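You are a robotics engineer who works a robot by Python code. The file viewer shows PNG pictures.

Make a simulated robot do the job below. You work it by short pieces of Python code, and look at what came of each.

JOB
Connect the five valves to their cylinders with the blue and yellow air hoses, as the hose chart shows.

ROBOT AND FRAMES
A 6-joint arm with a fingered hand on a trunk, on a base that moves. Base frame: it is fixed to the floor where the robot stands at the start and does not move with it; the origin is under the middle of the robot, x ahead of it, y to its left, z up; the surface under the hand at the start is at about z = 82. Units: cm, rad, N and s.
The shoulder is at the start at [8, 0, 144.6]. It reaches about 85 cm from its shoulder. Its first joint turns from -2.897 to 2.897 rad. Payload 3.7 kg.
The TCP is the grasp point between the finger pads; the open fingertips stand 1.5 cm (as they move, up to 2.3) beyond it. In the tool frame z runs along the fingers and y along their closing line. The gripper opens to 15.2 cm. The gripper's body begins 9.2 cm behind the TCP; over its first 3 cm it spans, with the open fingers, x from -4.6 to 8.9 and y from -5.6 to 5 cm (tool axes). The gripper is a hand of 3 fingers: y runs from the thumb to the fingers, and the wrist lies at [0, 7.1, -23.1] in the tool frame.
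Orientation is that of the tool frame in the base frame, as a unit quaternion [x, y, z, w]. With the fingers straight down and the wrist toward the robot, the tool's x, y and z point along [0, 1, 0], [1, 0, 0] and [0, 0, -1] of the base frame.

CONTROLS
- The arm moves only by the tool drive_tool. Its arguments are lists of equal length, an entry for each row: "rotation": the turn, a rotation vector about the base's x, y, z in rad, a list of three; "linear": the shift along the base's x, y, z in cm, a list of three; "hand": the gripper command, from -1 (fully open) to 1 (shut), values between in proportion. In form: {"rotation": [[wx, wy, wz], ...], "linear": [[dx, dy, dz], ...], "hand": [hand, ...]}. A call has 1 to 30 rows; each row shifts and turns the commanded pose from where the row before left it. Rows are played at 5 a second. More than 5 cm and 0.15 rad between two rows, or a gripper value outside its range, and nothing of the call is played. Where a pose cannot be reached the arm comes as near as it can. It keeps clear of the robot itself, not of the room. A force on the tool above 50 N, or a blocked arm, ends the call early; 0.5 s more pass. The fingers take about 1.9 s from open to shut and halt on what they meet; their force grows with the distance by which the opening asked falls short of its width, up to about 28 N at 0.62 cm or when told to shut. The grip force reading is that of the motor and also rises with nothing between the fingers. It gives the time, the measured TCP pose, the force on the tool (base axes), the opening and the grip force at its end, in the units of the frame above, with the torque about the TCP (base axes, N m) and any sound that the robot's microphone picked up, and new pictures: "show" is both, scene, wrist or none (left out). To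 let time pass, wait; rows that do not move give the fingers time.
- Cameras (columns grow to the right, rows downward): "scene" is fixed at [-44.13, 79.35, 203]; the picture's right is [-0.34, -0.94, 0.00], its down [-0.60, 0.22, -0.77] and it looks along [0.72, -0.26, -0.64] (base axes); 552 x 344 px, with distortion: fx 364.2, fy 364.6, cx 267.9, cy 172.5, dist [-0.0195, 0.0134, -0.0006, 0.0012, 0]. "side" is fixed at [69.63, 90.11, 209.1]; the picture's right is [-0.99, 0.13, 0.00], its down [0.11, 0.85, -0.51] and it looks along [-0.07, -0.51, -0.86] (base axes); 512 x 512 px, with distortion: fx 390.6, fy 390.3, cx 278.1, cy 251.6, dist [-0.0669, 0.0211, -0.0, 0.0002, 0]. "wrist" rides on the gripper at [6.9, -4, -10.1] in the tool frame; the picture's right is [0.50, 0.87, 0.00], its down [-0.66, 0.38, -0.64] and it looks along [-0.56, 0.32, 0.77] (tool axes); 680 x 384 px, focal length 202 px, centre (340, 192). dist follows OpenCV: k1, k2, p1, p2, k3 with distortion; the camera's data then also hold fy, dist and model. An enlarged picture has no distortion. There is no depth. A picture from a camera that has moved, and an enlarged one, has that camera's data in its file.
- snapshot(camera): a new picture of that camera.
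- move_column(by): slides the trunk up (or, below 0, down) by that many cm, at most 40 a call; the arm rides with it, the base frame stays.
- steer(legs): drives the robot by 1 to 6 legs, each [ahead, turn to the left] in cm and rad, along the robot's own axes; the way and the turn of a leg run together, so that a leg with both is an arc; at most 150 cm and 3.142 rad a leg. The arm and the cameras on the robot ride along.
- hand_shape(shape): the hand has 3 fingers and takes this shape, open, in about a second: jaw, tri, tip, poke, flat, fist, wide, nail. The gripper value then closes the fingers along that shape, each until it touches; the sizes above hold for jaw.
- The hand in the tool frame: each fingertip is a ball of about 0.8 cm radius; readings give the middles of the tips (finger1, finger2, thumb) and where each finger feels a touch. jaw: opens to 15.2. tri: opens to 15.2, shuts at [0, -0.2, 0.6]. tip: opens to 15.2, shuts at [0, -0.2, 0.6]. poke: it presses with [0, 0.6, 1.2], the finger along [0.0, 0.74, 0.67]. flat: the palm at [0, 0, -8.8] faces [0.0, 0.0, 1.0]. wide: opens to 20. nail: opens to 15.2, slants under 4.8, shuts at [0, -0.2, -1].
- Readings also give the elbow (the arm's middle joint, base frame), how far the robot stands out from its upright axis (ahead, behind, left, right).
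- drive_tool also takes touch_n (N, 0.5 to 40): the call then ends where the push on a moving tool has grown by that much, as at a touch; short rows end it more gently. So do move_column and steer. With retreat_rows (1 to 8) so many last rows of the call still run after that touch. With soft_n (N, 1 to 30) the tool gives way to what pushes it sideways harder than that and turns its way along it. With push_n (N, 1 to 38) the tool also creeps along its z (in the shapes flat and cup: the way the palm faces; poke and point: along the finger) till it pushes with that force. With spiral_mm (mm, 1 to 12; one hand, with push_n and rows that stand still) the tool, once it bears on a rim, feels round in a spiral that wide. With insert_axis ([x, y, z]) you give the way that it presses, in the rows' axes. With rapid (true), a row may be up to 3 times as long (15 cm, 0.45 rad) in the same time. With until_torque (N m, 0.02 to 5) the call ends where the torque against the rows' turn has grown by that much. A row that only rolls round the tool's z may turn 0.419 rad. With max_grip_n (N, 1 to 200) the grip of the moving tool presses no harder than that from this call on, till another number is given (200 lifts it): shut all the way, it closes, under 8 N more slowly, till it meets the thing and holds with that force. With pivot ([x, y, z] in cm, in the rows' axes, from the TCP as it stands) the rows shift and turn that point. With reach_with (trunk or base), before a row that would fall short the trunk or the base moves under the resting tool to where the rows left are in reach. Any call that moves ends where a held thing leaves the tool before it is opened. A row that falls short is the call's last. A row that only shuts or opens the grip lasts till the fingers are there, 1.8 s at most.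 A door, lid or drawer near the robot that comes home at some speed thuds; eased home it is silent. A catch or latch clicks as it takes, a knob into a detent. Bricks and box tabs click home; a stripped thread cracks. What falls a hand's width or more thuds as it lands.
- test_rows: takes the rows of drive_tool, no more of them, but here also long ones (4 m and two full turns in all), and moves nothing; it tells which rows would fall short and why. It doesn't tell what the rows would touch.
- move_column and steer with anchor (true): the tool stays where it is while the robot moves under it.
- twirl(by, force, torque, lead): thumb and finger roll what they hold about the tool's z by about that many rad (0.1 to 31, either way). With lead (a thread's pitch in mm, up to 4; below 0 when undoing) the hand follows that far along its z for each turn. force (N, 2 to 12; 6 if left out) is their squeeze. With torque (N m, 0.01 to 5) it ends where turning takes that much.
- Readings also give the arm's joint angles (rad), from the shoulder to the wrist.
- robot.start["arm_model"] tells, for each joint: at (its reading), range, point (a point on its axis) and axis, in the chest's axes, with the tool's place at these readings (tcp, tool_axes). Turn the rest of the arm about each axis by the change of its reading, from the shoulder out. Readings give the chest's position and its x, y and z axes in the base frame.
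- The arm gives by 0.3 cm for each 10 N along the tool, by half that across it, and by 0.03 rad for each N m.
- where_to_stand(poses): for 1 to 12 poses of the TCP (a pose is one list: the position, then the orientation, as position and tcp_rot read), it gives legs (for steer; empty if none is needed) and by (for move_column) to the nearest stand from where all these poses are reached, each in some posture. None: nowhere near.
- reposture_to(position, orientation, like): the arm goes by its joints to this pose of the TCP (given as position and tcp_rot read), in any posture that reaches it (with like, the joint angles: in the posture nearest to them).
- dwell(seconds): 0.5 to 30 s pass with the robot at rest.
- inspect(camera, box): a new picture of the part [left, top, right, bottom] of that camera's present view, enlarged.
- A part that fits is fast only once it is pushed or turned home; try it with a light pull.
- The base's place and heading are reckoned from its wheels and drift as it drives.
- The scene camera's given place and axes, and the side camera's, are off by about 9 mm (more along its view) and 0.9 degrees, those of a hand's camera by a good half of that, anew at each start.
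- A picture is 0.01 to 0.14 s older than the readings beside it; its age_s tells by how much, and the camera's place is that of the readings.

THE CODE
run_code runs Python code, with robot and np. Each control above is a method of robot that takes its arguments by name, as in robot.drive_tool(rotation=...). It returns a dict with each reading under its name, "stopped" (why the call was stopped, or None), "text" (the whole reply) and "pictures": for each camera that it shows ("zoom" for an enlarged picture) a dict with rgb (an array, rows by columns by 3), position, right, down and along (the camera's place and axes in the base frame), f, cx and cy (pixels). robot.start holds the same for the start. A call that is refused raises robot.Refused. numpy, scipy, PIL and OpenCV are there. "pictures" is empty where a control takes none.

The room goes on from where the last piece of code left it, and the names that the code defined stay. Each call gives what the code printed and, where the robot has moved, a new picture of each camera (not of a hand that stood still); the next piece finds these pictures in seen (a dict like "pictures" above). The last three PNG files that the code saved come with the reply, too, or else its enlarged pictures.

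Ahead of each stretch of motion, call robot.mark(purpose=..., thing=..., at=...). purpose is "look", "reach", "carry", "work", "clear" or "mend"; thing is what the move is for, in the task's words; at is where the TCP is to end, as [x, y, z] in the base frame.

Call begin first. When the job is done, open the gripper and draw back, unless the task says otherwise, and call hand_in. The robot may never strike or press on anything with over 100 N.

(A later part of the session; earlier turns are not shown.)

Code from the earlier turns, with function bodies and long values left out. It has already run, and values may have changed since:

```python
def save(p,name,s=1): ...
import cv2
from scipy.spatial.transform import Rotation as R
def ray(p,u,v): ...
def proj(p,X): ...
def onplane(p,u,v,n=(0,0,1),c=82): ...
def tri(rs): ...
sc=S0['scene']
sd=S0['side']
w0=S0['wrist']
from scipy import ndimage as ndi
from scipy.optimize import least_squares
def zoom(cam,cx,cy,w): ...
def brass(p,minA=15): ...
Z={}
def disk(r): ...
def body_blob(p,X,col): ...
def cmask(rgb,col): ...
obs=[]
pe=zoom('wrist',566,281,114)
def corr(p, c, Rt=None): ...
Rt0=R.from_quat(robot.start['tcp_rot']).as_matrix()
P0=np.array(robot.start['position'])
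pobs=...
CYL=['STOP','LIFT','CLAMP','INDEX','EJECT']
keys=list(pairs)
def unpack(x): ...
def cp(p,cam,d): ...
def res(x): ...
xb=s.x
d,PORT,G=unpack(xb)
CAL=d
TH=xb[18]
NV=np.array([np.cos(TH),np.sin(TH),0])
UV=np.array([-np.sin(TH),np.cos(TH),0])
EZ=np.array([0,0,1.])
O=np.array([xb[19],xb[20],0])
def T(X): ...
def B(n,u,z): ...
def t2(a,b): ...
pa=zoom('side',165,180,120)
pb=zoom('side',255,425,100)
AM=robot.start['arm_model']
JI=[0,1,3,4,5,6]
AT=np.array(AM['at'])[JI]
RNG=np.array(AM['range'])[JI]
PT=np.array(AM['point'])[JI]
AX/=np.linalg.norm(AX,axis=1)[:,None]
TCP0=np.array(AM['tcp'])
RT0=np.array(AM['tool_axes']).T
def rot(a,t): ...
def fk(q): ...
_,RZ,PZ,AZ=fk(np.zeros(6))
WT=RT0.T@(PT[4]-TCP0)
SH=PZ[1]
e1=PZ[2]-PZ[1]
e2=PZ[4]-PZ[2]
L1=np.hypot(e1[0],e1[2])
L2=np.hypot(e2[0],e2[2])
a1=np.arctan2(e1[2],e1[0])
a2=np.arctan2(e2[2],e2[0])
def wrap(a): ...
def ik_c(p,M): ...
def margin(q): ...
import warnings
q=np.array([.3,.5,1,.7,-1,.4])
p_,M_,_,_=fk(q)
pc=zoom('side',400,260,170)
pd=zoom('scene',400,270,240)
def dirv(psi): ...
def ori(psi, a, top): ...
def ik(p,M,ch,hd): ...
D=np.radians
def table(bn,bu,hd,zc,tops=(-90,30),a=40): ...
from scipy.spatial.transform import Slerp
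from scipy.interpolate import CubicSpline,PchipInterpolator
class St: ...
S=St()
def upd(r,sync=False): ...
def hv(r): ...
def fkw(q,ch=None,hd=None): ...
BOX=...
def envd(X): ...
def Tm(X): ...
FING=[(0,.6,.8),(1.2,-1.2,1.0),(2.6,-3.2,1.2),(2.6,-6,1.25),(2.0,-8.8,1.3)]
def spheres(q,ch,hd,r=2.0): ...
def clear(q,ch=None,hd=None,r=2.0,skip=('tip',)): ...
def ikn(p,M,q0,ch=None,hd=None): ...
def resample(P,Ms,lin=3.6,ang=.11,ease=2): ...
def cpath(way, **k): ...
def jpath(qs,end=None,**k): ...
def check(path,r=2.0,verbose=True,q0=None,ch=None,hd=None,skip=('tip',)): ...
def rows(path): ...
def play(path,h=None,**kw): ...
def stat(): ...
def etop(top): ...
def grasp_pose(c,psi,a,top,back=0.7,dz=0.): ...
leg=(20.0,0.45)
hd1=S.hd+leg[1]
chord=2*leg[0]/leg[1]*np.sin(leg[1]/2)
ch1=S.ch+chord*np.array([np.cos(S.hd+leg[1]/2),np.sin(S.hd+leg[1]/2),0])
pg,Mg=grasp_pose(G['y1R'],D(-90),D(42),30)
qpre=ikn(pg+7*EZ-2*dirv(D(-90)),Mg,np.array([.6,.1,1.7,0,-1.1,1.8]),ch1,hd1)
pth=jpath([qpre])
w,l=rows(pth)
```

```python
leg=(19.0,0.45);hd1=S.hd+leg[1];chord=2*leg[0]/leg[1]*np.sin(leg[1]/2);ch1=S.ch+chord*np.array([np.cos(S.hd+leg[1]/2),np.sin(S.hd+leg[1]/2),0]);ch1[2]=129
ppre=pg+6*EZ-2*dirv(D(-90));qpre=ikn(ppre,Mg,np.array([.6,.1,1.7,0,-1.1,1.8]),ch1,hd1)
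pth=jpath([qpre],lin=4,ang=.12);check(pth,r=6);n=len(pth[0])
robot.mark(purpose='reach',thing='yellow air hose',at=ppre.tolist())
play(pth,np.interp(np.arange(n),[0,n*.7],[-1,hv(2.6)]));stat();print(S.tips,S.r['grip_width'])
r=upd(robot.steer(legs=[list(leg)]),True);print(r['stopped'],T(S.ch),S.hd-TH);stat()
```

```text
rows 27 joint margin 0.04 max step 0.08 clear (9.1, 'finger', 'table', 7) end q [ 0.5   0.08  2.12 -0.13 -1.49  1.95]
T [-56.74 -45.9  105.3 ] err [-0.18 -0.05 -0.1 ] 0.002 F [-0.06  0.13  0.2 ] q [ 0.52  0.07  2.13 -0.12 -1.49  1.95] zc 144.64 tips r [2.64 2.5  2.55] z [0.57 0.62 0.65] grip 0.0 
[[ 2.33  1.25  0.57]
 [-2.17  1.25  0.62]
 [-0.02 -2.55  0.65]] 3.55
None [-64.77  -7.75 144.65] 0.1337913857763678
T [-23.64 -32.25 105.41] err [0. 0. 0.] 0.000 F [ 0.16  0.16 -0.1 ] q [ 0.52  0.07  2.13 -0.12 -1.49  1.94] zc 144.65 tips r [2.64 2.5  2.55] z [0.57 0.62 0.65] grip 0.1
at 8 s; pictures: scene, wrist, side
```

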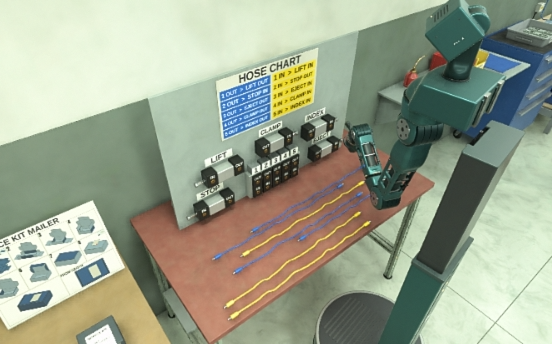

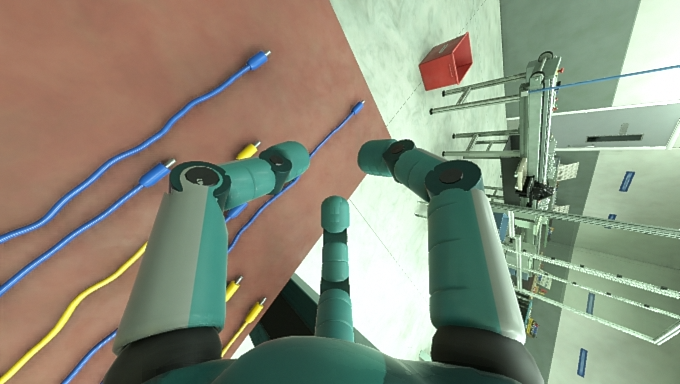

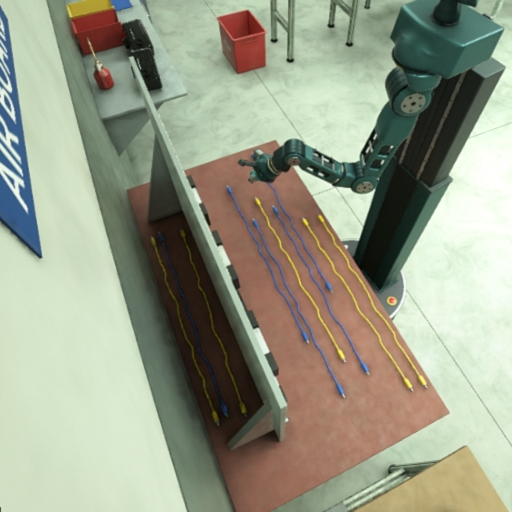

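```python
WOBS=[]   # (name, picture, tool axes, pixel, stand)
def wcal(p,M=None): return corr(p,CAL['wrist'],S.M if M is None else M)
def wsnap(): return robot.snapshot(camera='wrist')['pictures']['wrist']
def wzoom(X,w=114,base=None):
    b=wcal(base if base is not None else S.wp);uv=proj(b,X);return zoom('wrist',uv[0],uv[1],w)
S.wp=seen['wrist'];tiles=[];KEEP={}
def grab(ks,tag):
    for k in ks:
        p=wzoom(G[k]);c,m=body_blob(wcal(p),G[k],k[0]);KEEP[k+tag]=(p,S.M.copy());print(k,T(onplane(wcal(p),*(c+.5),c=82.68))-T(G[k]))
        im=p['rgb'].copy();cv2.circle(im,tuple(int(v) for v in c),3,(255,0,0),-1);tiles.append(cv2.getRectSubPix(im,(300,300),tuple(float(v) for v in c)))
grab(['b1R','b2R','b4R','y3R'],'_1')
r=upd(robot.move_column(by=129-S.ch[2]),True);stat()
S.wp=wsnap()
for k in G: print(k,proj(wcal(S.wp),G[k]).round(),end='; ')
save(np.hstack(tiles),'a.png')
```

```text
b1R [ 0.31  0.1  -0.  ]
b2R [ 0.29  0.14 -0.  ]
b4R [ 0.39  0.12 -0.  ]
y3R [ 0.2   0.14 -0.  ]
T [-23.52 -32.36  89.77] err [0. 0. 0.] 0.000 F [-0.22 -0.03 -0.6 ] q [ 0.52  0.07  2.12 -0.12 -1.49  1.95] zc 129.09 tips r [2.64 2.5  2.55] z [0.57 0.62 0.65] grip 0.1 
b1L [1631. -890.]; b2L [1189. -645.]; y1L [ 1866. -1484.]; b3L [ 1998. -1874.]; b4L [-394. 1204.]; y2L [ 2915. -3741.]; y3L [  6779. -10597.]; b1R [319.   4.]; b2R [147. 200.]; y1R [300. 157.]; b3R [284. 245.]; b4R [429.  94.]; y2R [268. 376.]; y3R [300. 395.];
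at 11 s; pictures: scene, wrist, side, a.png
```

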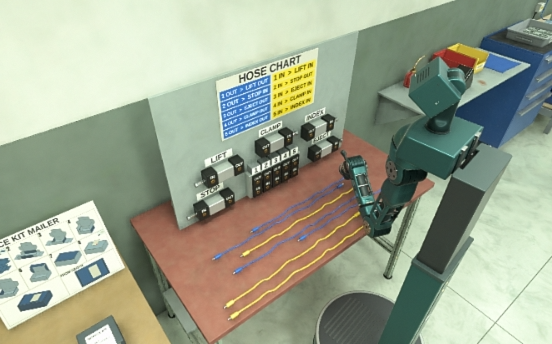

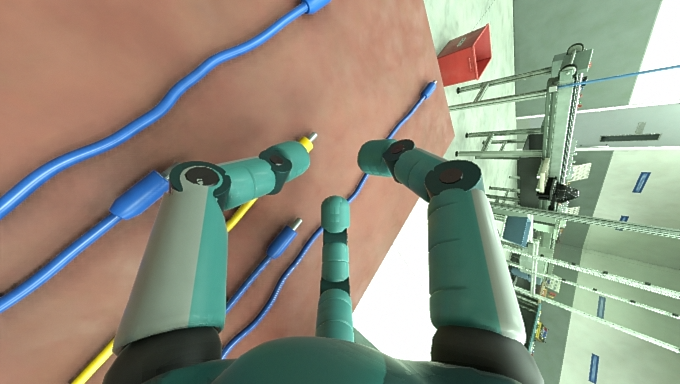

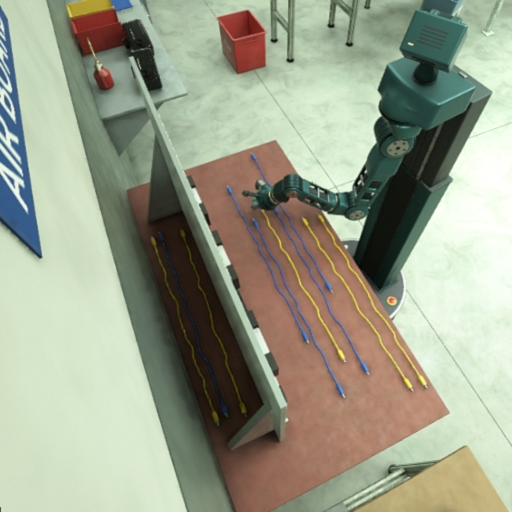

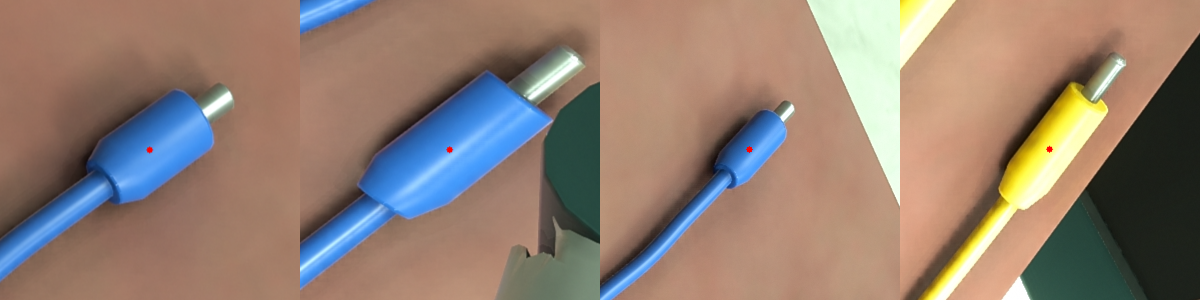

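```python
DIM=dict(rho=.78,Lc=2.7,Lb=3.6,rho2=.5,rs=.33,Ls=1.5)
def projN(p,X):
    d=X-p['position'];z=d@p['along'];return np.c_[p['f']*(d@p['right'])/z+p['cx']-.5,p['f']*(d@p['down'])/z+p['cy']-.5]
ANG=np.linspace(0,2*np.pi,72,endpoint=False)
def hulls(p,F,d,dim):
    a=np.cross(d,[.1,.2,1.]);a/=np.linalg.norm(a);b=np.cross(d,a);C=np.outer(np.cos(ANG),a)+np.outer(np.sin(ANG),b)
    def H(ls):
        uv=projN(p,np.vstack([F+s*d+r*C for s,r in ls]));return uv[cv2.convexHull(uv.astype(np.float32),returnPoints=False)[:,0]]
    return H([(0,dim['rho']),(-dim['Lc'],dim['rho']),(-dim['Lb'],dim['rho2'])]),H([(0,dim['rs']),(dim['Ls']-.08,dim['rs']),(dim['Ls'],dim['rs']-.07)]),H([(-dim['Lb'],.36),(-dim['Lb']-1,.42)])
def sdist(Hh,Q):
    E=np.roll(Hh,-1,0)-Hh;Ln=np.linalg.norm(E,axis=1);k=Ln>1e-6;Nn=np.c_[E[k,1],-E[k,0]]/Ln[k,None]
    if ((Hh[k]-Hh.mean(0))*Nn).sum()<0: Nn=-Nn
    return ((Q[:,None,:]-Hh[k][None])*Nn[None]).sum(2).max(1)
def samples(Hh,step):
    Hc=np.vstack([Hh,Hh[:1]]);s=np.r_[0,np.cumsum(np.linalg.norm(np.diff(Hc,axis=0),axis=1))];t=np.arange(0,s[-1],step)
    f=lambda t:np.c_[np.interp(t%s[-1],s,Hc[:,0]),np.interp(t%s[-1],s,Hc[:,1])]
    Q=f(t);E=f(t+1)-f(t-1);Nn=np.c_[E[:,1],-E[:,0]];Nn/=np.linalg.norm(Nn,axis=1)[:,None]+1e-9
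    if ((Q-Hh.mean(0))*Nn).sum()<0: Nn=-Nn
    return Q,Nn
def teal(rgb):
    hsv=cv2.cvtColor(rgb,cv2.COLOR_RGB2HSV).astype(int);return (hsv[...,0]>=70)&(hsv[...,0]<=96)&(hsv[...,1]>75)
def prep(p,col):
    rgb=p['rgb'];hsv=cv2.cvtColor(rgb,cv2.COLOR_RGB2HSV).astype(int)
    m=cmask(rgb,col);tl=ndi.binary_opening(teal(rgb),iterations=2)
    red=((hsv[...,0]<21)|(hsv[...,0]>170))&(hsv[...,1]>50)
    return dict(lab=cv2.GaussianBlur(cv2.cvtColor(rgb,cv2.COLOR_RGB2LAB).astype(np.float32),(0,0),.8),m=m.astype(np.float32),tl=tl.astype(np.float32),red=red.astype(np.float32))
def edges(p,I,F,d,dim,Wcm):
    ppc=p['f']/((F-p['position'])@p['along']);Hb,Hs,Hh=hulls(p,F,d,dim);W=max(3,Wcm*ppc);t=np.arange(-W-5,W+5.01,.5);out=[];h,w=I['m'].shape;k=int(max(3,min(8,.06*ppc*2)))
    for part,Hx,Ho in((0,Hb,Hs),(1,Hs,Hb)):
        Q,Nn=samples(Hx,max(1.5,.07*ppc));ok=(sdist(Ho,Q)>.04*ppc)&(sdist(Hh,Q)>.05*ppc);Q,Nn=Q[ok],Nn[ok]
        if not len(Q): out.append(np.zeros((0,2)));continue
        XY=(Q[:,None]+Nn[:,None]*t[None,:,None]).astype(np.float32);g=lambda A:cv2.remap(A,XY[...,0],XY[...,1],cv2.INTER_LINEAR)
        lab,m,tl,red=g(I['lab']),g(I['m']),g(I['tl']),g(I['red']);gr=np.linalg.norm(np.gradient(lab,axis=1)*[.7,1.3,1.3],axis=2);pts=[]
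        ins=(XY[...,0]>1)&(XY[...,0]<w-2)&(XY[...,1]>1)&(XY[...,1]<h-2)
        for i in range(len(Q)):
            best=None
            for j in range(10,len(t)-10):
                if gr[i,j]<2.0 or gr[i,j]<gr[i,j-1] or gr[i,j]<gr[i,j+1] or not(ins[i,j-k] and ins[i,j+k]): continue
                if tl[i,j+k]>.5 or tl[i,j-k]>.5: continue
                if part==0:
                    if not(m[i,j-k]>.5 and m[i,j+k]<.5): continue
                    sc_=gr[i,j]*np.exp(-.5*(t[j]/W)**2)
                else:
                    if red[i,j-k]>.5 and red[i,j-k-2]>.5: continue
                    sc_=gr[i,j]*np.exp(-.5*(t[j]/W*1.5)**2)*(4 if red[i,j+k]>.5 else 1)
                if best is None or sc_>best[0]:
                    dd=gr[i,j-1]-2*gr[i,j]+gr[i,j+1];best=(sc_,t[j]+(.25*(gr[i,j-1]-gr[i,j+1])/dd if dd<0 else 0))
            if best: pts.append(Q[i]+Nn[i]*best[1])
        out.append(np.array(pts).reshape(-1,2))
    return out
def eres(p,E,F,d,dim):
    Hb,Hs,_=hulls(p,F,d,dim);return np.r_[sdist(Hb,E[0]),sdist(Hs,E[1])]
def draw(p,F,d,E=None,size=360,dim=None):
    im=p['rgb'].copy();Hb,Hs,_=hulls(p,F,d,dim or DIM);c=projN(p,(F-.8*d)[None])[0];ppc=p['f']/((F-p['position'])@p['along']);half=int(3.3*ppc);s=size/(2*half)
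    A=np.array([[s,0,size/2-s*c[0]],[0,s,size/2-s*c[1]]]);im=cv2.warpAffine(im,A,(size,size),flags=cv2.INTER_CUBIC);tf=lambda Q:(Q@A[:,:2].T+A[:,2])
    for Hx in(Hb,Hs): cv2.polylines(im,[(tf(Hx)*16).astype(np.int32)],True,(255,0,255),1,cv2.LINE_AA,4)
    if E is not None:
        for q in tf(np.vstack(E)): cv2.circle(im,(int(round(q[0])),int(round(q[1]))),1,(0,255,0),-1)
    return im
def fit(views,col,model,x0,prior=None,Ws=(.45,.25,.12,.08)):
    Is=[prep(p,col) for p in views];x=np.array(x0,float)
    for W in Ws:
        F,d,dim=model(x);Es=[edges(p,I,F,d,dim,W) for p,I in zip(views,Is)]
        def f(x):
            F,d,dim=model(x);r=np.concatenate([eres(p,E,F,d,dim) for p,E in zip(views,Es)]);c=1.0+W*8
            r=np.sign(r)*c*np.sqrt(np.log1p((r/c)**2))
            return np.r_[r,prior(x)] if prior else r
        s=least_squares(f,x,diff_step=None,x_scale='jac');x=s.x
    return x,Es,float(np.sqrt(np.mean(s.fun**2)))
for k in('b3R','b2R'):
    p=wzoom(G[k],170);KEEP[k+'_2']=(p,S.M.copy())
KEEP['b3R_0']=([o[2] for o in obs if o[0]=='b3R' and o[1]=='wrist'][0],Rt0)
tiles=[]
for key in ['b1R_1','b2R_1','y3R_1','b3R_2','b3R_0','b2R_2']:
    p=wcal(*KEEP[key]);k=key[:3];c,_=body_blob(p,G[k],k[0]);X=onplane(p,*(c+.5),c=82.68);t0=T(X)
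    def model(x): d=dirv(x[2]);return B(x[0],x[1],82.68),d,dict(zip(DIM,x[3:]))
    x0=np.r_[t0[0],t0[1]-1.7,D(-90),list(DIM.values())]
    x,Es,e=fit([p],k[0],model,x0,prior=lambda x:(x[3:]-x0[3:])*3);print(key,x[:2],np.degrees(x[2]),np.round(x[3:],3),e)
    F,d,dim=model(x);tiles.append(draw(p,F,d,Es[0],dim=dim))
save(np.vstack([np.hstack(tiles[:3]),np.hstack(tiles[3:])]),'a.png')
```

```text
b1R_1 [-14.52 -46.38] -89.66153035117728 [0.69 2.28 2.98 0.49 0.29 1.25] 0.506669415355398
b2R_1 [-17.78 -26.31] -90.4045386499449 [ 0.7   2.35  3.83 -0.21  0.3   1.29] 0.683902481586375
y3R_1 [-42.25 -17.55] -89.60573392309742 [0.7  2.51 3.46 0.22 0.24 1.29] 0.644777601955106
b3R_2 [-27.51 -29.19] -90.27454429459794 [0.69 2.49 3.46 0.21 0.24 1.24] 0.642913617336387
b3R_0 [-27.93 -29.13] -89.72966058952034 [0.7  2.46 3.47 0.22 0.3  1.25] 0.6444241317614079
b2R_2 [-17.69 -26.47] -90.3697422991487 [0.69 2.41 3.49 0.24 0.29 1.34] 0.8111164671476445
at 11 s; pictures: a.png
```

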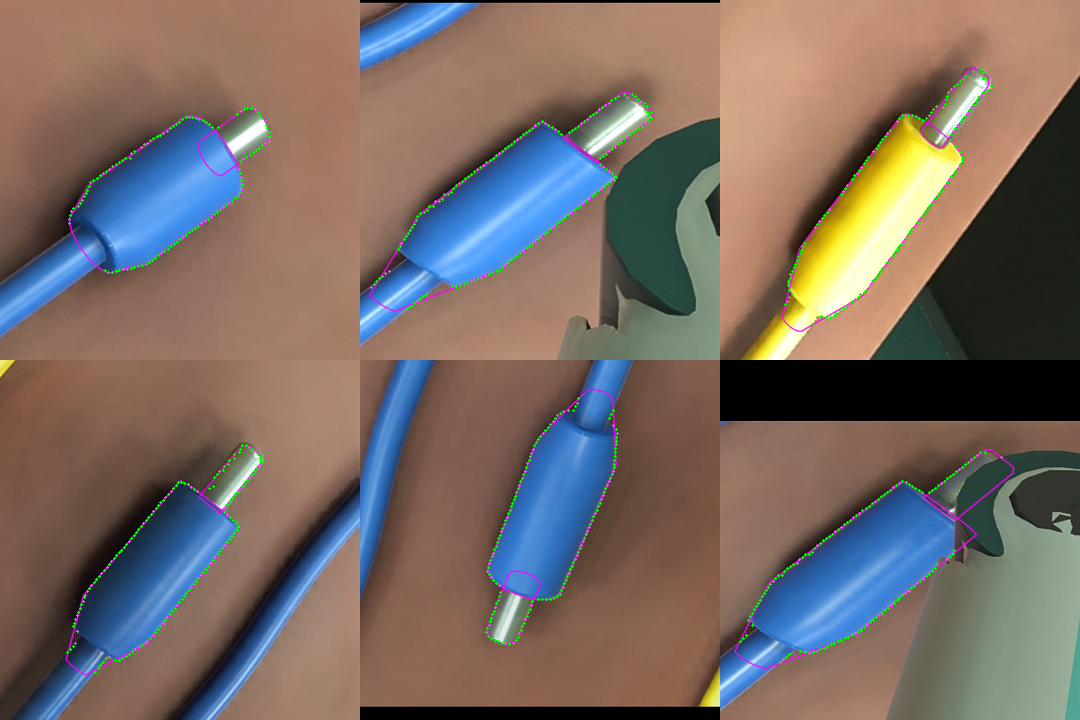

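```python
DIM=dict(rho=.70,Lc=2.3,Lb=3.0,rho2=.49,rs=.30,Ls=1.25)
def overlay_tips(p,im=None,col=(255,0,0)):
    im=p['rgb'].copy() if im is None else im
    for t in S.tips:
        X=S.p+S.M@t;v=X-p['position'];v/=np.linalg.norm(v);a=np.cross(v,[.1,.2,1]);a/=np.linalg.norm(a);b=np.cross(v,a)
        Q=projN(p,X+.8*(np.outer(np.cos(ANG),a)+np.outer(np.sin(ANG),b)));cv2.polylines(im,[(Q*16).astype(np.int32)],True,col,1,cv2.LINE_AA,4)
    return im
p=zoom('wrist',333,178,200);save(overlay_tips(wcal(p),overlay_tips(p,col=(0,0,255))),'a.png',2)
ZP=82.68
def fit_flat(views,col,n,u,psi,Ws=(.45,.25,.12,.08)):
    def model(x): return B(x[0],x[1],ZP),dirv(x[2]),DIM
    x,Es,e=fit(views,col,model,[n,u,psi],prior=lambda x:np.array([(x[2]-psi)*3]),Ws=Ws);return x,model(x),Es,e
p=wzoom(G['y1R']-1.5*UV);KEEP['y1R_2']=(p,S.M.copy());t0=T(G['y1R'])
x,(F,d,_),Es,e=fit_flat([wcal(p)],'y',t0[0]+.4,t0[1]-1.5,D(-90));print(x,np.degrees(x[2]),e,t0);save(draw(wcal(p),F,d,Es[0]),'b.png')
```

```text
[-22.71 -35.99  -1.57] -89.8462827606358 0.4342230416637442 [-23.13 -34.5   82.68]
at 11 s; pictures: a.png, b.png
```

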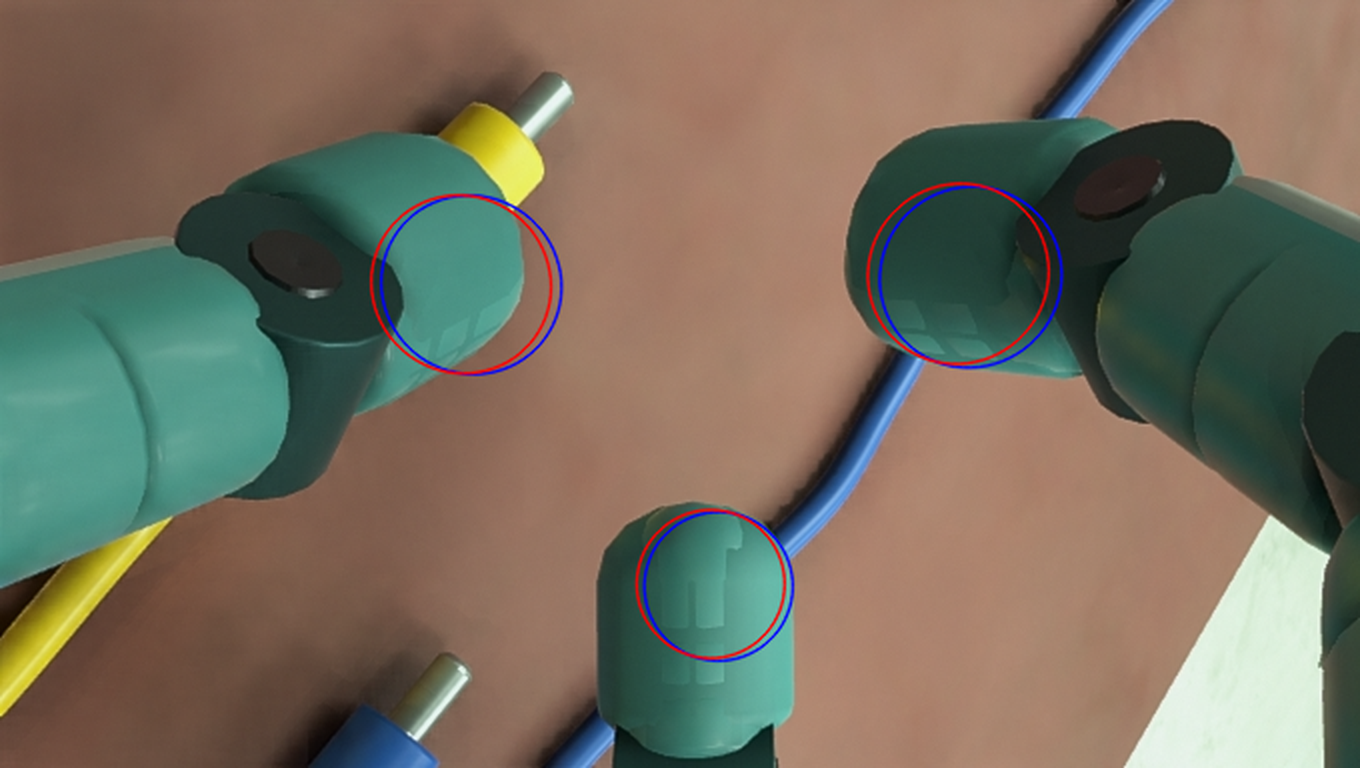

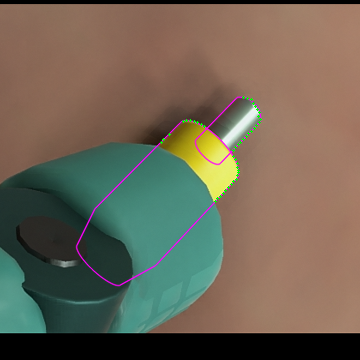

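```python
PN=list(PORT);ODO={0:None};S.st=1
def frame(f): return np.array([np.cos(f[0]),np.sin(f[0]),0]),np.array([-np.sin(f[0]),np.cos(f[0]),0]),np.array([f[1],f[2],0])
def Bf(f,t): n,u,o=frame(f);return o+n*t[0]+u*t[1]+EZ*t[2]
# plug front-face observations of the hand camera
FOBS=[]
KEEP['y1R_0']=([o[2] for o in obs if o[0]=='y1R' and o[1]=='wrist'][0],Rt0);KEEP['b1R_0']=([o[2] for o in obs if o[0]=='b1R' and o[1]=='wrist'][0],Rt0)
p=wzoom(G['b4R']);KEEP['b4R_2']=(p,S.M.copy())
for key,(p0,M) in KEEP.items():
    k=key[:3];p=wcal(p0,M);t0=T(G[k]);x,(F,d,_),Es,e=fit_flat([p],k[0],t0[0]+(.3 if key[-1]!='0' else 0),t0[1]-1.5,D(-90));print(key,x[:2],round(np.degrees(x[2]),1),round(e,2))
    FOBS.append((k,p0,M,0 if key[-1]=='0' else 1,proj(p,F)))
pf=zoom('wrist',333,178,200);tipsf=S.tips.copy()
def toolcam(p,M,P): 
    q=dict(p);q['position']=M.T@(p['position']-P)
    for k in('right','down','along'): q[k]=M.T@p[k]
    return q
pfT=toolcam(pf,S.M,S.p);print({k:pfT[k] for k in('position','right','down','along')})
w0T=toolcam(w0,Rt0,P0);tips0=np.array(robot.start['fingertips'])
POBS=[('EJECT_IN',pe,Rt0,0,np.array([343.8,195.1]))]
NST=2
def unp(x):
    d={'scene':x[0:6],'side':x[6:12],'wrist':x[12:18]};zp,pit,zi,zo,half,dn=x[18:24];P={}
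    for i in range(5): P[f'{i+1}I']=np.array([0,(2-i)*pit,zi]);P[f'{i+1}O']=np.array([0,(2-i)*pit,zo])
    for i,c in enumerate(CYL):
        cu,cz=x[24+2*i:26+2*i];s=1 if i<2 else -1
        P[c+'_IN']=np.array([dn,cu+s*half,cz]);P[c+'_OUT']=np.array([dn,cu-s*half,cz])
    Gt={k:np.r_[x[34+2*i:36+2*i],zp] for i,k in enumerate(keys)}
    return d,P,Gt,x[62:].reshape(-1,3)
EXTRA=[]
def res2(x):
    d,P,Gt,fr=unp(x);r=[]
    for k,cam,p,c in obs:
        if cam!='wrist': r+=list((proj(corr(p,d[cam]),Bf(fr[0],Gt[k]))-c-.5)/.7)
    for z_,k,a,b in pobs: r+=list((proj(corr(Z[z_],d['scene']),Bf(fr[0],P[k]))-[a+.5,b+.5])/.4)
    for k,p,M,st,c in FOBS: r+=list((proj(corr(p,d['wrist'],M),Bf(fr[st],Gt[k]+[0,-1.45 if k[-1]=='R' else 1.45,0]))-c)/(p['f']*.0022))
    for k,p,M,st,c in POBS: r+=list((proj(corr(p,d['wrist'],M),Bf(fr[st],P[k]))-c)/(p['f']*.002))
    c=corr(pfT,d['wrist']);a=[proj(c,t) for t in tipsf];r+=[((a[0][0]+a[2][0])/2-684.5/2)/2.5,(a[1][0]-696/2)/2.5]
    for cam,s in(('scene',1),('side',1),('wrist',.55)): r+=list(d[cam][:3]/(.6*s))+list(d[cam][3:]/(.009*s))
    r+=[(x[18]-82.7)/.3,x[23]/.3]
    for i in range(1,len(fr)): r+=list((fr[i]-fr[i-1])/[.03,3,3])
    for f in EXTRA: r+=list(f(x))
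    return np.array(r)
XB=np.r_[xb[:18],xb[21:37],np.concatenate([T(G[k])[:2] for k in keys]),xb[18:21],xb[18:21]]
def bundle(verbose=True):
    global XB,CAL,PT_,GT,FR,TH,NV,UV,O,PORT,G,ZP
    s=least_squares(res2,XB,x_scale='jac',loss='soft_l1',f_scale=2);XB=s.x;CAL,PT_,GT,FR=unp(XB);ZP=XB[18]
    TH=FR[S.st][0];NV,UV,O=frame(FR[S.st]);PORT={k:B(*v) for k,v in PT_.items()};G={k:B(*v) for k,v in GT.items()}
    if verbose:
        sdv=np.sqrt(np.diag(np.linalg.inv(s.jac.T@s.jac)));print('cost %.1f/%d'%(s.cost,len(s.fun)),'wrist',CAL['wrist'][:3],CAL['wrist'][3:]*100,'sd',sdv[12:15],sdv[15:18]*100,'\nlayout',XB[18:34],'\nframe',FR[S.st]*[100,1,1],'sd',sdv[62+3*S.st:65+3*S.st]*[100,1,1])
    return s
def fixcam(p,cam):
    q=corr(p,CAL[cam]);M=rot(EZ,FR[S.st][0]-FR[0][0]);q['position']=M@(q['position']-frame(FR[0])[2])+O
    for k in('right','down','along'): q[k]=M@q[k]
    return q
s=bundle();print(FR)
p=wcal(*KEEP['y1R_2']);x,(F,d,_),Es,e=fit_flat([p],'y',GT['y1R'][0],GT['y1R'][1]-1.5,D(-90));print(x,F,GT['y1R'])
```

```text
b1R_1 [-14.52 -46.37] -89.7 0.56
b2R_1 [-17.78 -26.31] -90.4 0.61
b4R_1 [-30.84 -59.33] -89.9 0.49
y3R_1 [-42.25 -17.54] -89.5 0.8
b3R_2 [-27.48 -29.18] -89.2 0.65
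b2R_2 [-17.7  -26.48] -90.4 0.59
b3R_0 [-27.93 -29.12] -89.7 0.4
y1R_2 [-22.71 -35.99] -89.8 0.43
y1R_0 [-23.13 -35.96] -89.8 0.5
b1R_0 [-14.81 -46.5 ] -89.4 0.46
b4R_2 [-30.73 -59.27] -90.1 0.49
{'position': array([ 6.86, -3.9 , -9.96]), 'right': array([ 0.5 ,  0.86, -0.  ]), 'down': array([-0.66,  0.38, -0.64]), 'along': array([-0.56,  0.32,  0.77])}
cost 8.2/151 wrist [ 0.03  0.29 -0.12] [-0.33  0.85  0.62] sd [0.21 0.12 0.24] [0.26 0.22 0.28] 
layout [ 82.65   5.61  86.05  92.36   6.51  -0.    33.06  89.38  27.04 104.86  -0.01 107.87 -27.06 104.87 -33.06  89.34] 
frame [31.13 77.66 30.99] sd [0.42 0.53 0.27]
[[ 0.31 77.72 31.14]
 [ 0.31 77.66 30.99]]
[-23.12 -35.97  -1.57] [ 66.67 -10.34  82.65] [-23.13 -34.52  82.65]
at 11 s; pictures: 075_zoom.png, 076_zoom.png
```

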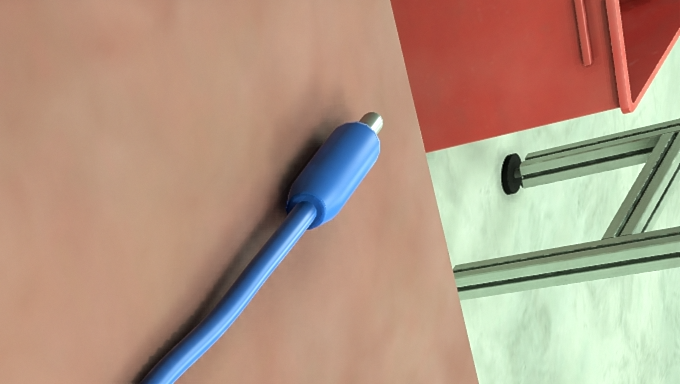

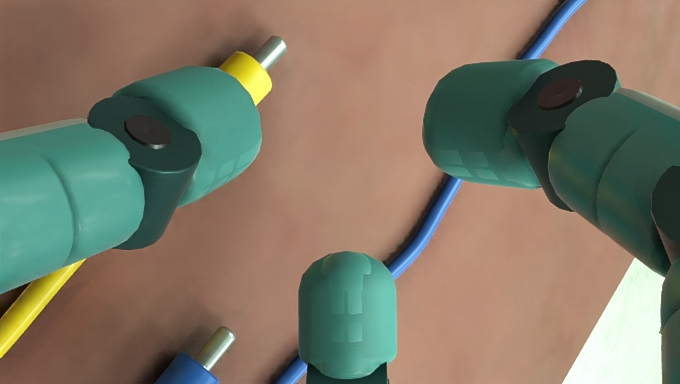

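```python
def grasp_pose(F,psi,a,top,back=2.15,dz=0.):
    M=ori(psi,a,top);pin=F-back*dirv(psi)+dz*EZ
    return pin-M@(-0.866*etop(top)+[0,0,.6]),M
Fg=F.copy();psi=x[2];pg,Mg=grasp_pose(Fg,psi,D(40),30)
robot.mark(purpose='reach',thing='yellow air hose',at=pg.tolist())
pth=cpath([(pg+1.5*EZ,Mg)],lin=2.5);check(pth)
play(pth,hv(2.35));stat();S.wp=wsnap()
p=zoom('wrist',320,178,170);pc_=wcal(p);im=overlay_tips(pc_);p2=dict(pc_);p2['rgb']=im
x,(F,d,_),Es,e=fit_flat([pc_],'y',*T(Fg)[:2],psi);print(x,e,F-Fg);save(draw(p2,F,d,Es[0],size=600),'a.png')
uv=proj(fixcam(sd,'side'),Fg);save(zoom('side',*uv,86),'b.png');uv=proj(fixcam(sc,'scene'),Fg);save(zoom('scene',*uv,92),'c.png')
```

```text
rows 4 joint margin 0.47 max step 0.07 clear (2.4, 'finger', 'table', 3) end q [ 0.54  0.04  1.95 -0.13 -1.27  1.93]
T [-23.19 -33.83  85.13] err [-0.09  0.06 -0.07] 0.005 F [ 0.83 -0.37  0.1 ] q [ 0.55  0.04  1.95 -0.13 -1.27  1.93] zc 129.09 tips r [2.44 2.41 2.28] z [0.58 0.62 0.61] grip 0.0 
[-23.04 -35.75  -1.57] 0.42970406442946885 [0.01 0.24 0.  ]
at 12 s; pictures: scene, wrist, side, a.png, b.png, c.png
```

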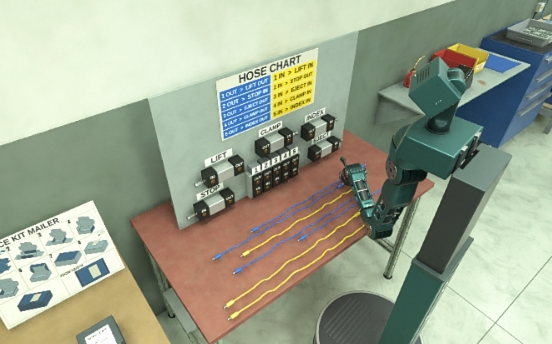

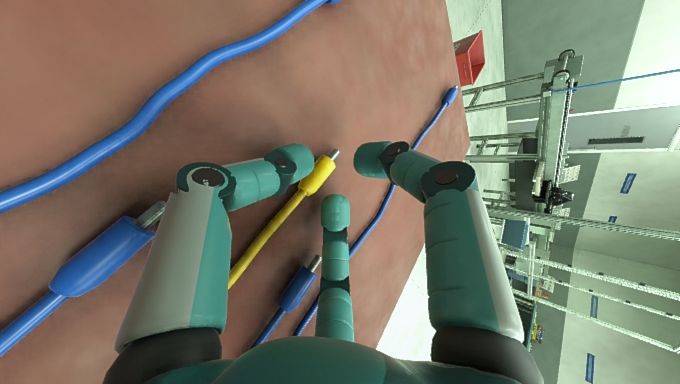

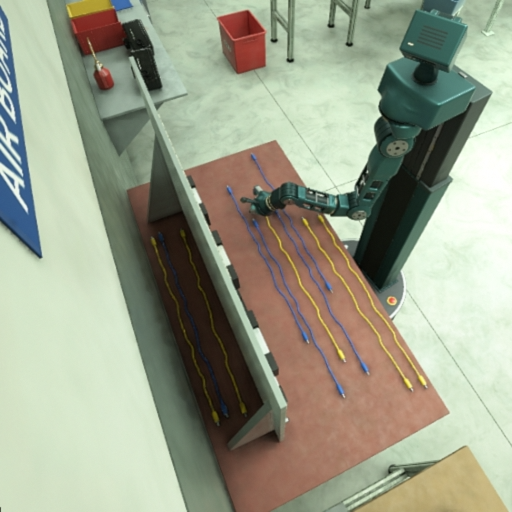

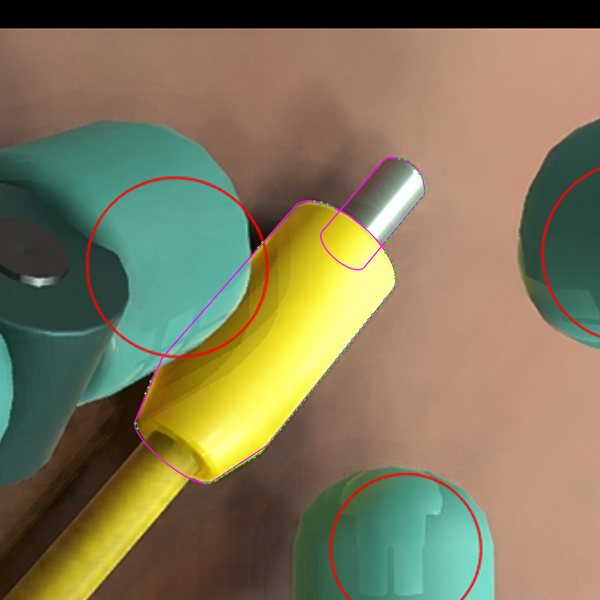

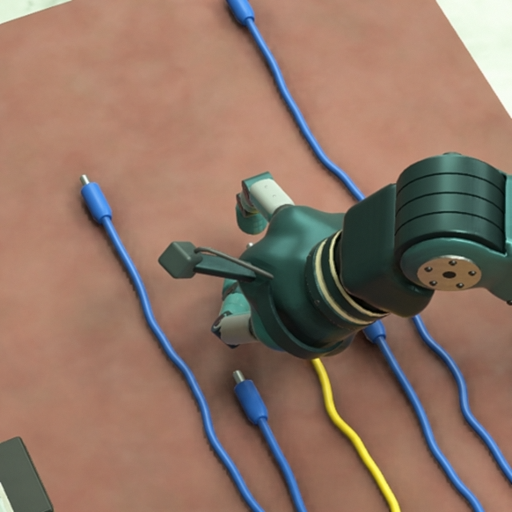

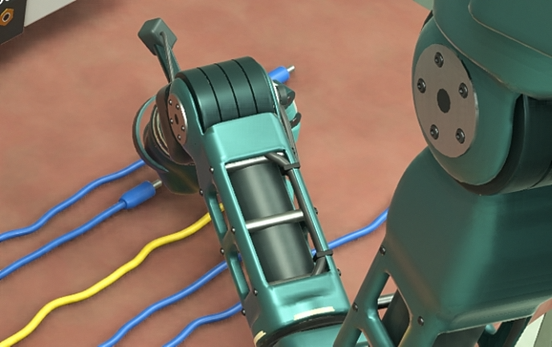

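```python
Fg=(Fg+2*F)/3;pg,Mg=grasp_pose(Fg,psi,D(40),30)
def line(p,M=None,step=.4):
    M=S.cM if M is None else M;n=max(1,int(np.ceil(max(np.linalg.norm(p-S.cp)/step,R.from_matrix(M@S.cM.T).magnitude()/.08))));t=np.arange(1,n+1)/n
    return S.cp+np.outer(t,p-S.cp),Slerp([0,1],R.from_matrix([S.cM,M]))(t).as_matrix()
def tipsT(): return Tm(S.p+S.tips@S.M.T)
r=play(line(pg+.05*EZ,Mg,.25),touch_n=3);stat();print(r['text']);print(tipsT())
```

```text
STOP: stopped in row 6: the force on the tool changed by as much as was asked; the commanded pose now lies on the row's line, as far along as the tool got
T [-23.16 -33.53  84.21] err [0. 0. 0.] 0.000 F [-0.42  0.66  0.9 ] q [ 0.54  0.03  1.93 -0.14 -1.23  1.94] zc 129.09 tips r [2.44 2.33 2.28] z [0.58 0.58 0.61] grip 0.1 
time: 13.6
position: [65.89, -8.02, 84.21]
tcp_rot: [0.846, -0.325, 0.266, 0.329]
force: [-0.6, 0.5, 0.9]
torque: [0.01, -0.02, 0.0]
grip_width: 3.08
finger_force: 0.1
shape: jaw
fingertips: [[2.13, 1.18, 0.58], [-1.99, 1.22, 0.58], [-0.03, -2.28, 0.61]]
touch: [-, -, [-0.48, -2.49, 1.48]]
joint angles: [0.538, 0.031, 0.0, 1.927, -0.14, -1.23, 1.937]
elbow: [29.99, 7.07, 95.22]
joints allow a turn about the tool's z of: [0.698, -1.222]
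trunk travel left (down, up): [-65.2, 18.8]
robot x, y, heading: [18.53, 4.05, 0.444]
stands out: [48.3, 26.8, 30.4, 34.8]
chest position: [18.13, 4.0, 129.09]
chest axes: [[0.9023, 0.4312, 0.0002], [-0.4312, 0.9023, 0.0], [-0.0001, -0.0001, 1.0]]
stopped in row 6: the force on the tool changed by as much as was asked; the commanded pose now lies on the row's line, as far along as the tool got
[[-23.11 -35.54  85.7 ]
 [-25.21 -33.26  82.98]
 [-21.2  -33.24  82.92]]
at 14 s; pictures: scene, wrist, side
```

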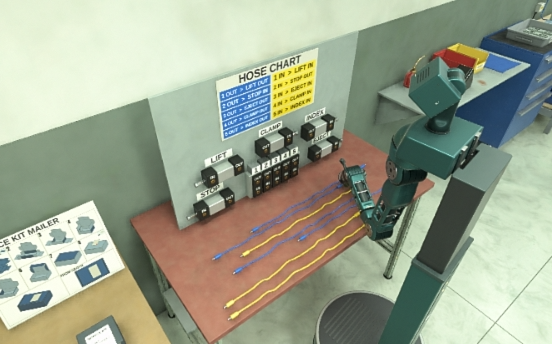

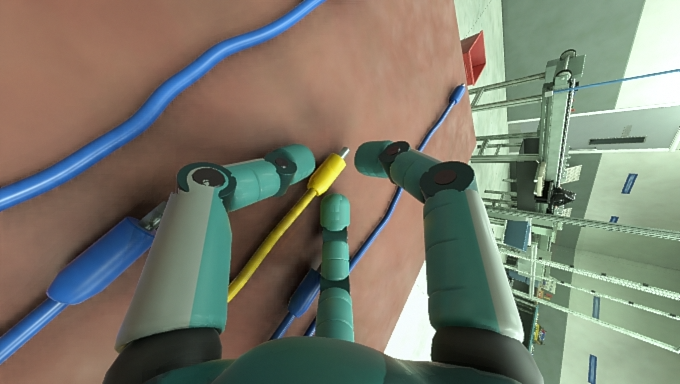

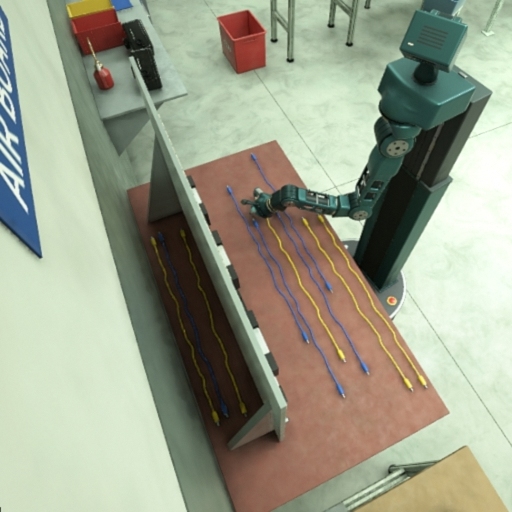

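```python
def still(dps): 
    P=S.cp+np.cumsum(np.array(dps,float),axis=0);return P,np.array([S.cM]*len(P))
def pinch(): 
    return S.p+S.M@(-0.866*etop(S.top)+[0,0,.6])
S.top=30
off=Fg-2.15*dirv(psi)-pinch();off[2]=0;print(off)
r=play(still([off/2-.1*EZ,off/2-.12*EZ,0*EZ,0*EZ,0*EZ]),[hv(2.05),hv(1.75),1,1,1]);stat();print(r['touch'] if 'touch' in r else None,r['grip_width']);print(tipsT())
S.wp=wsnap();p=zoom('wrist',335,172,114);save(overlay_tips(wcal(p)),'a.png',1.5)
```

```text
[ 0.16 -0.2   0.  ]
T [-22.99 -34.05  83.97] err [ 0.16 -0.24 -0.02] 0.004 F [-0.46  1.51  3.9 ] q [ 0.55  0.04  1.92 -0.13 -1.22  1.93] zc 129.09 tips r [0.06 1.22 1.19] z [-0.32  0.2   0.25] grip 27.5 
[[-0.33, -0.34, 0.39], [-0.91, 0.11, 0.8], [-0.33, -0.82, 0.42]] 2.04
[[-22.93 -33.8   84.18]
 [-24.02 -33.79  83.34]
 [-21.99 -33.83  83.32]]
at 15 s; pictures: scene, wrist, side, a.png
```

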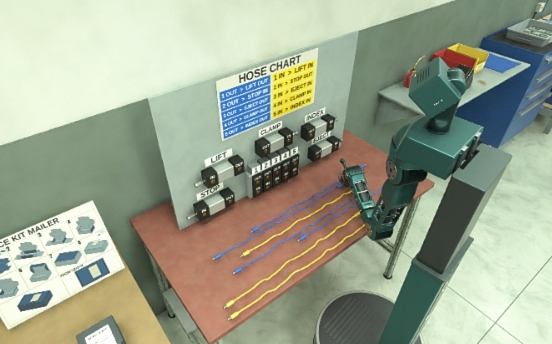

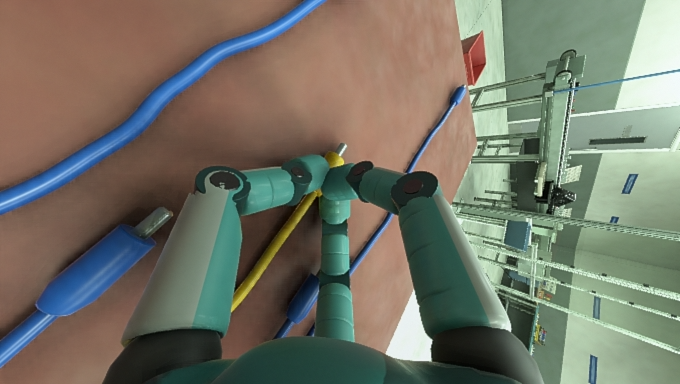

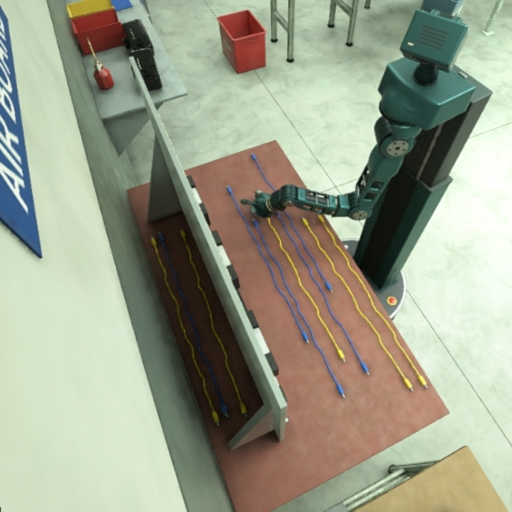

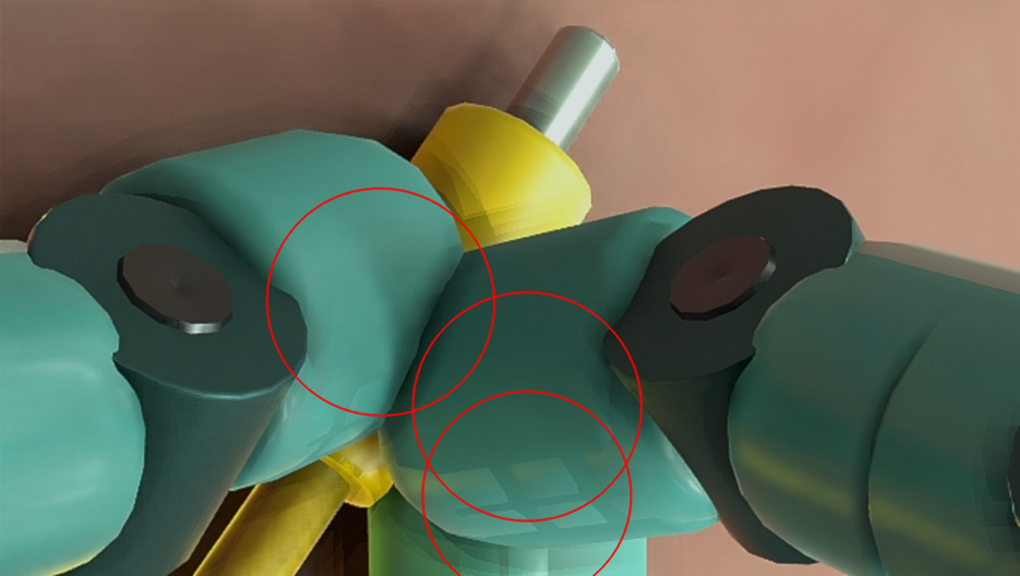

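```python
print(S.tips);print(Tm(S.p+np.array(S.r['touch'])@S.M.T))
pc_=wcal(p)
def fit_free(views,col,F0,d0,sF=1.,sd_=.3,Ws=(.45,.25,.12,.08)):
    a=np.cross(d0,[.1,.2,1.]);a/=np.linalg.norm(a);b=np.cross(d0,a)
    def model(x): d=d0+a*x[3]+b*x[4];return F0+x[:3],d/np.linalg.norm(d),DIM
    x,Es,e=fit(views,col,model,np.zeros(5),prior=lambda x:np.r_[x[:3]/sF,x[3:]/sd_]*2,Ws=Ws);F,d,_=model(x);return F,d,Es,e
F,d,Es,e=fit_free([pc_],'y',Fg,dirv(psi));print(T(F),T(Fg),d@NV,d@UV,d[2],e);save(draw(pc_,F,d,Es[0],size=600),'a.png')
uv=proj(fixcam(sd,'side'),Fg);save(zoom('side',*uv,86),'b.png',1.5)
```

```text
[[ 0.03 -0.05 -0.32]
 [-1.08  0.56  0.2 ]
 [-0.05 -1.19  0.25]]
[[-22.86 -34.06  83.37]
 [-23.54 -34.2   82.9 ]
 [-22.45 -33.92  83.17]]
[-22.68 -35.9   83.11] [-23.07 -35.82  82.65] 0.13670509441173725 -0.9401434342206743 0.31215707625109995 1.4019476500470742
at 15 s; pictures: a.png, b.png
```

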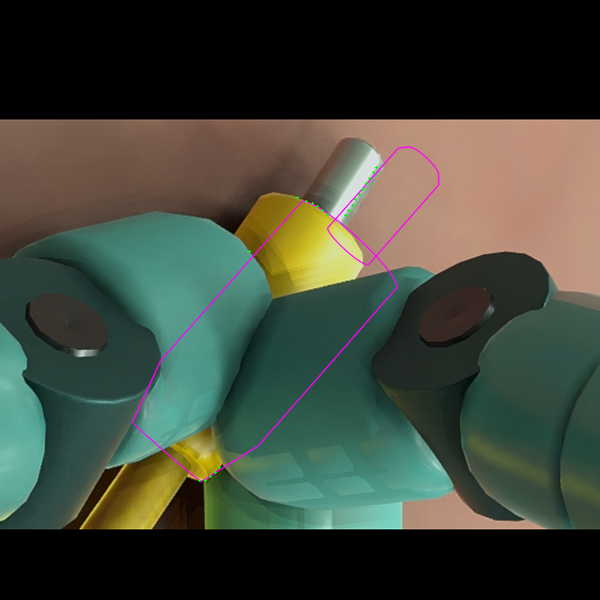

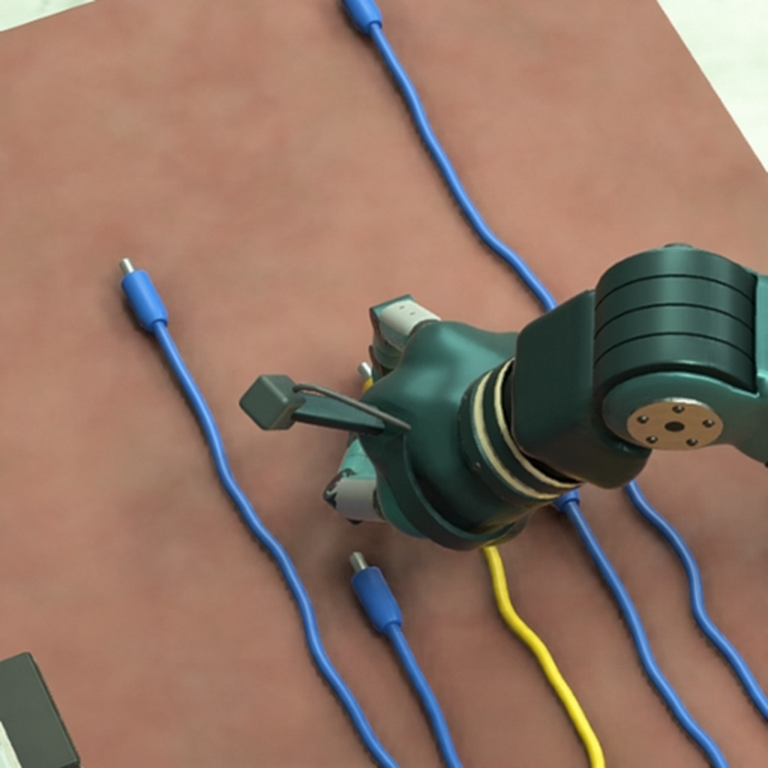

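```python
robot.mark(purpose='mend',thing='yellow air hose',at=(S.cp+.35*EZ).tolist())
r=play(still([.2*EZ,.15*EZ,0*EZ]),hv(2.3));stat();print(r.get('touch'));print(tipsT())
def flat_init(p,col,X):
    # rough pose of a lying plug from its colour blob: front face and heading
    c,m=body_blob(p,X,col);return onplane(p,*(c+.5),c=ZP)
def fit_flat_multi(views,col,n,u,psi,dps=(-.25,0,.25)):
    best=None
    for dp in dps:
        c=np.array([n,u])-1.5*np.array([np.cos(psi),np.sin(psi)])+1.5*np.array([np.cos(psi+dp),np.sin(psi+dp)])
        o=fit_flat(views,col,c[0],c[1],psi+dp);F,d,dim=o[1]
        sc_=sum((np.abs(eres(p,E,F,d,dim))<1.2).sum() for p,E in zip(views,o[2]))
        if best is None or sc_>best[0]: best=(sc_,o)
    return best[1]
p=zoom('wrist',330,178,140);pc_=wcal(p)
x,(F,d,_),Es,e=fit_flat_multi([pc_],'y',*T(Fg)[:2],psi);print(x,np.degrees(x[2]),e,T(pinch()));save(draw(pc_,F,d,Es[0],size=500),'a.png')
```

```text
T [-22.98 -33.95  84.33] err [ 0.14 -0.14 -0.01] 0.003 F [ 0.29 -0.41 -1.  ] q [ 0.55  0.04  1.92 -0.13 -1.23  1.93] zc 129.09 tips r [1.29 1.79 1.94] z [0.22 0.47 0.36] grip 0.1 
None
[[-22.95 -34.94  85.18]
 [-24.58 -33.79  83.41]
 [-21.31 -33.59  83.34]]
[-22.77 -35.96  -1.52] -87.06522626411258 0.8455063350304337 [-22.98 -33.85  83.28]
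at 16 s; pictures: scene, wrist, side, a.png
```

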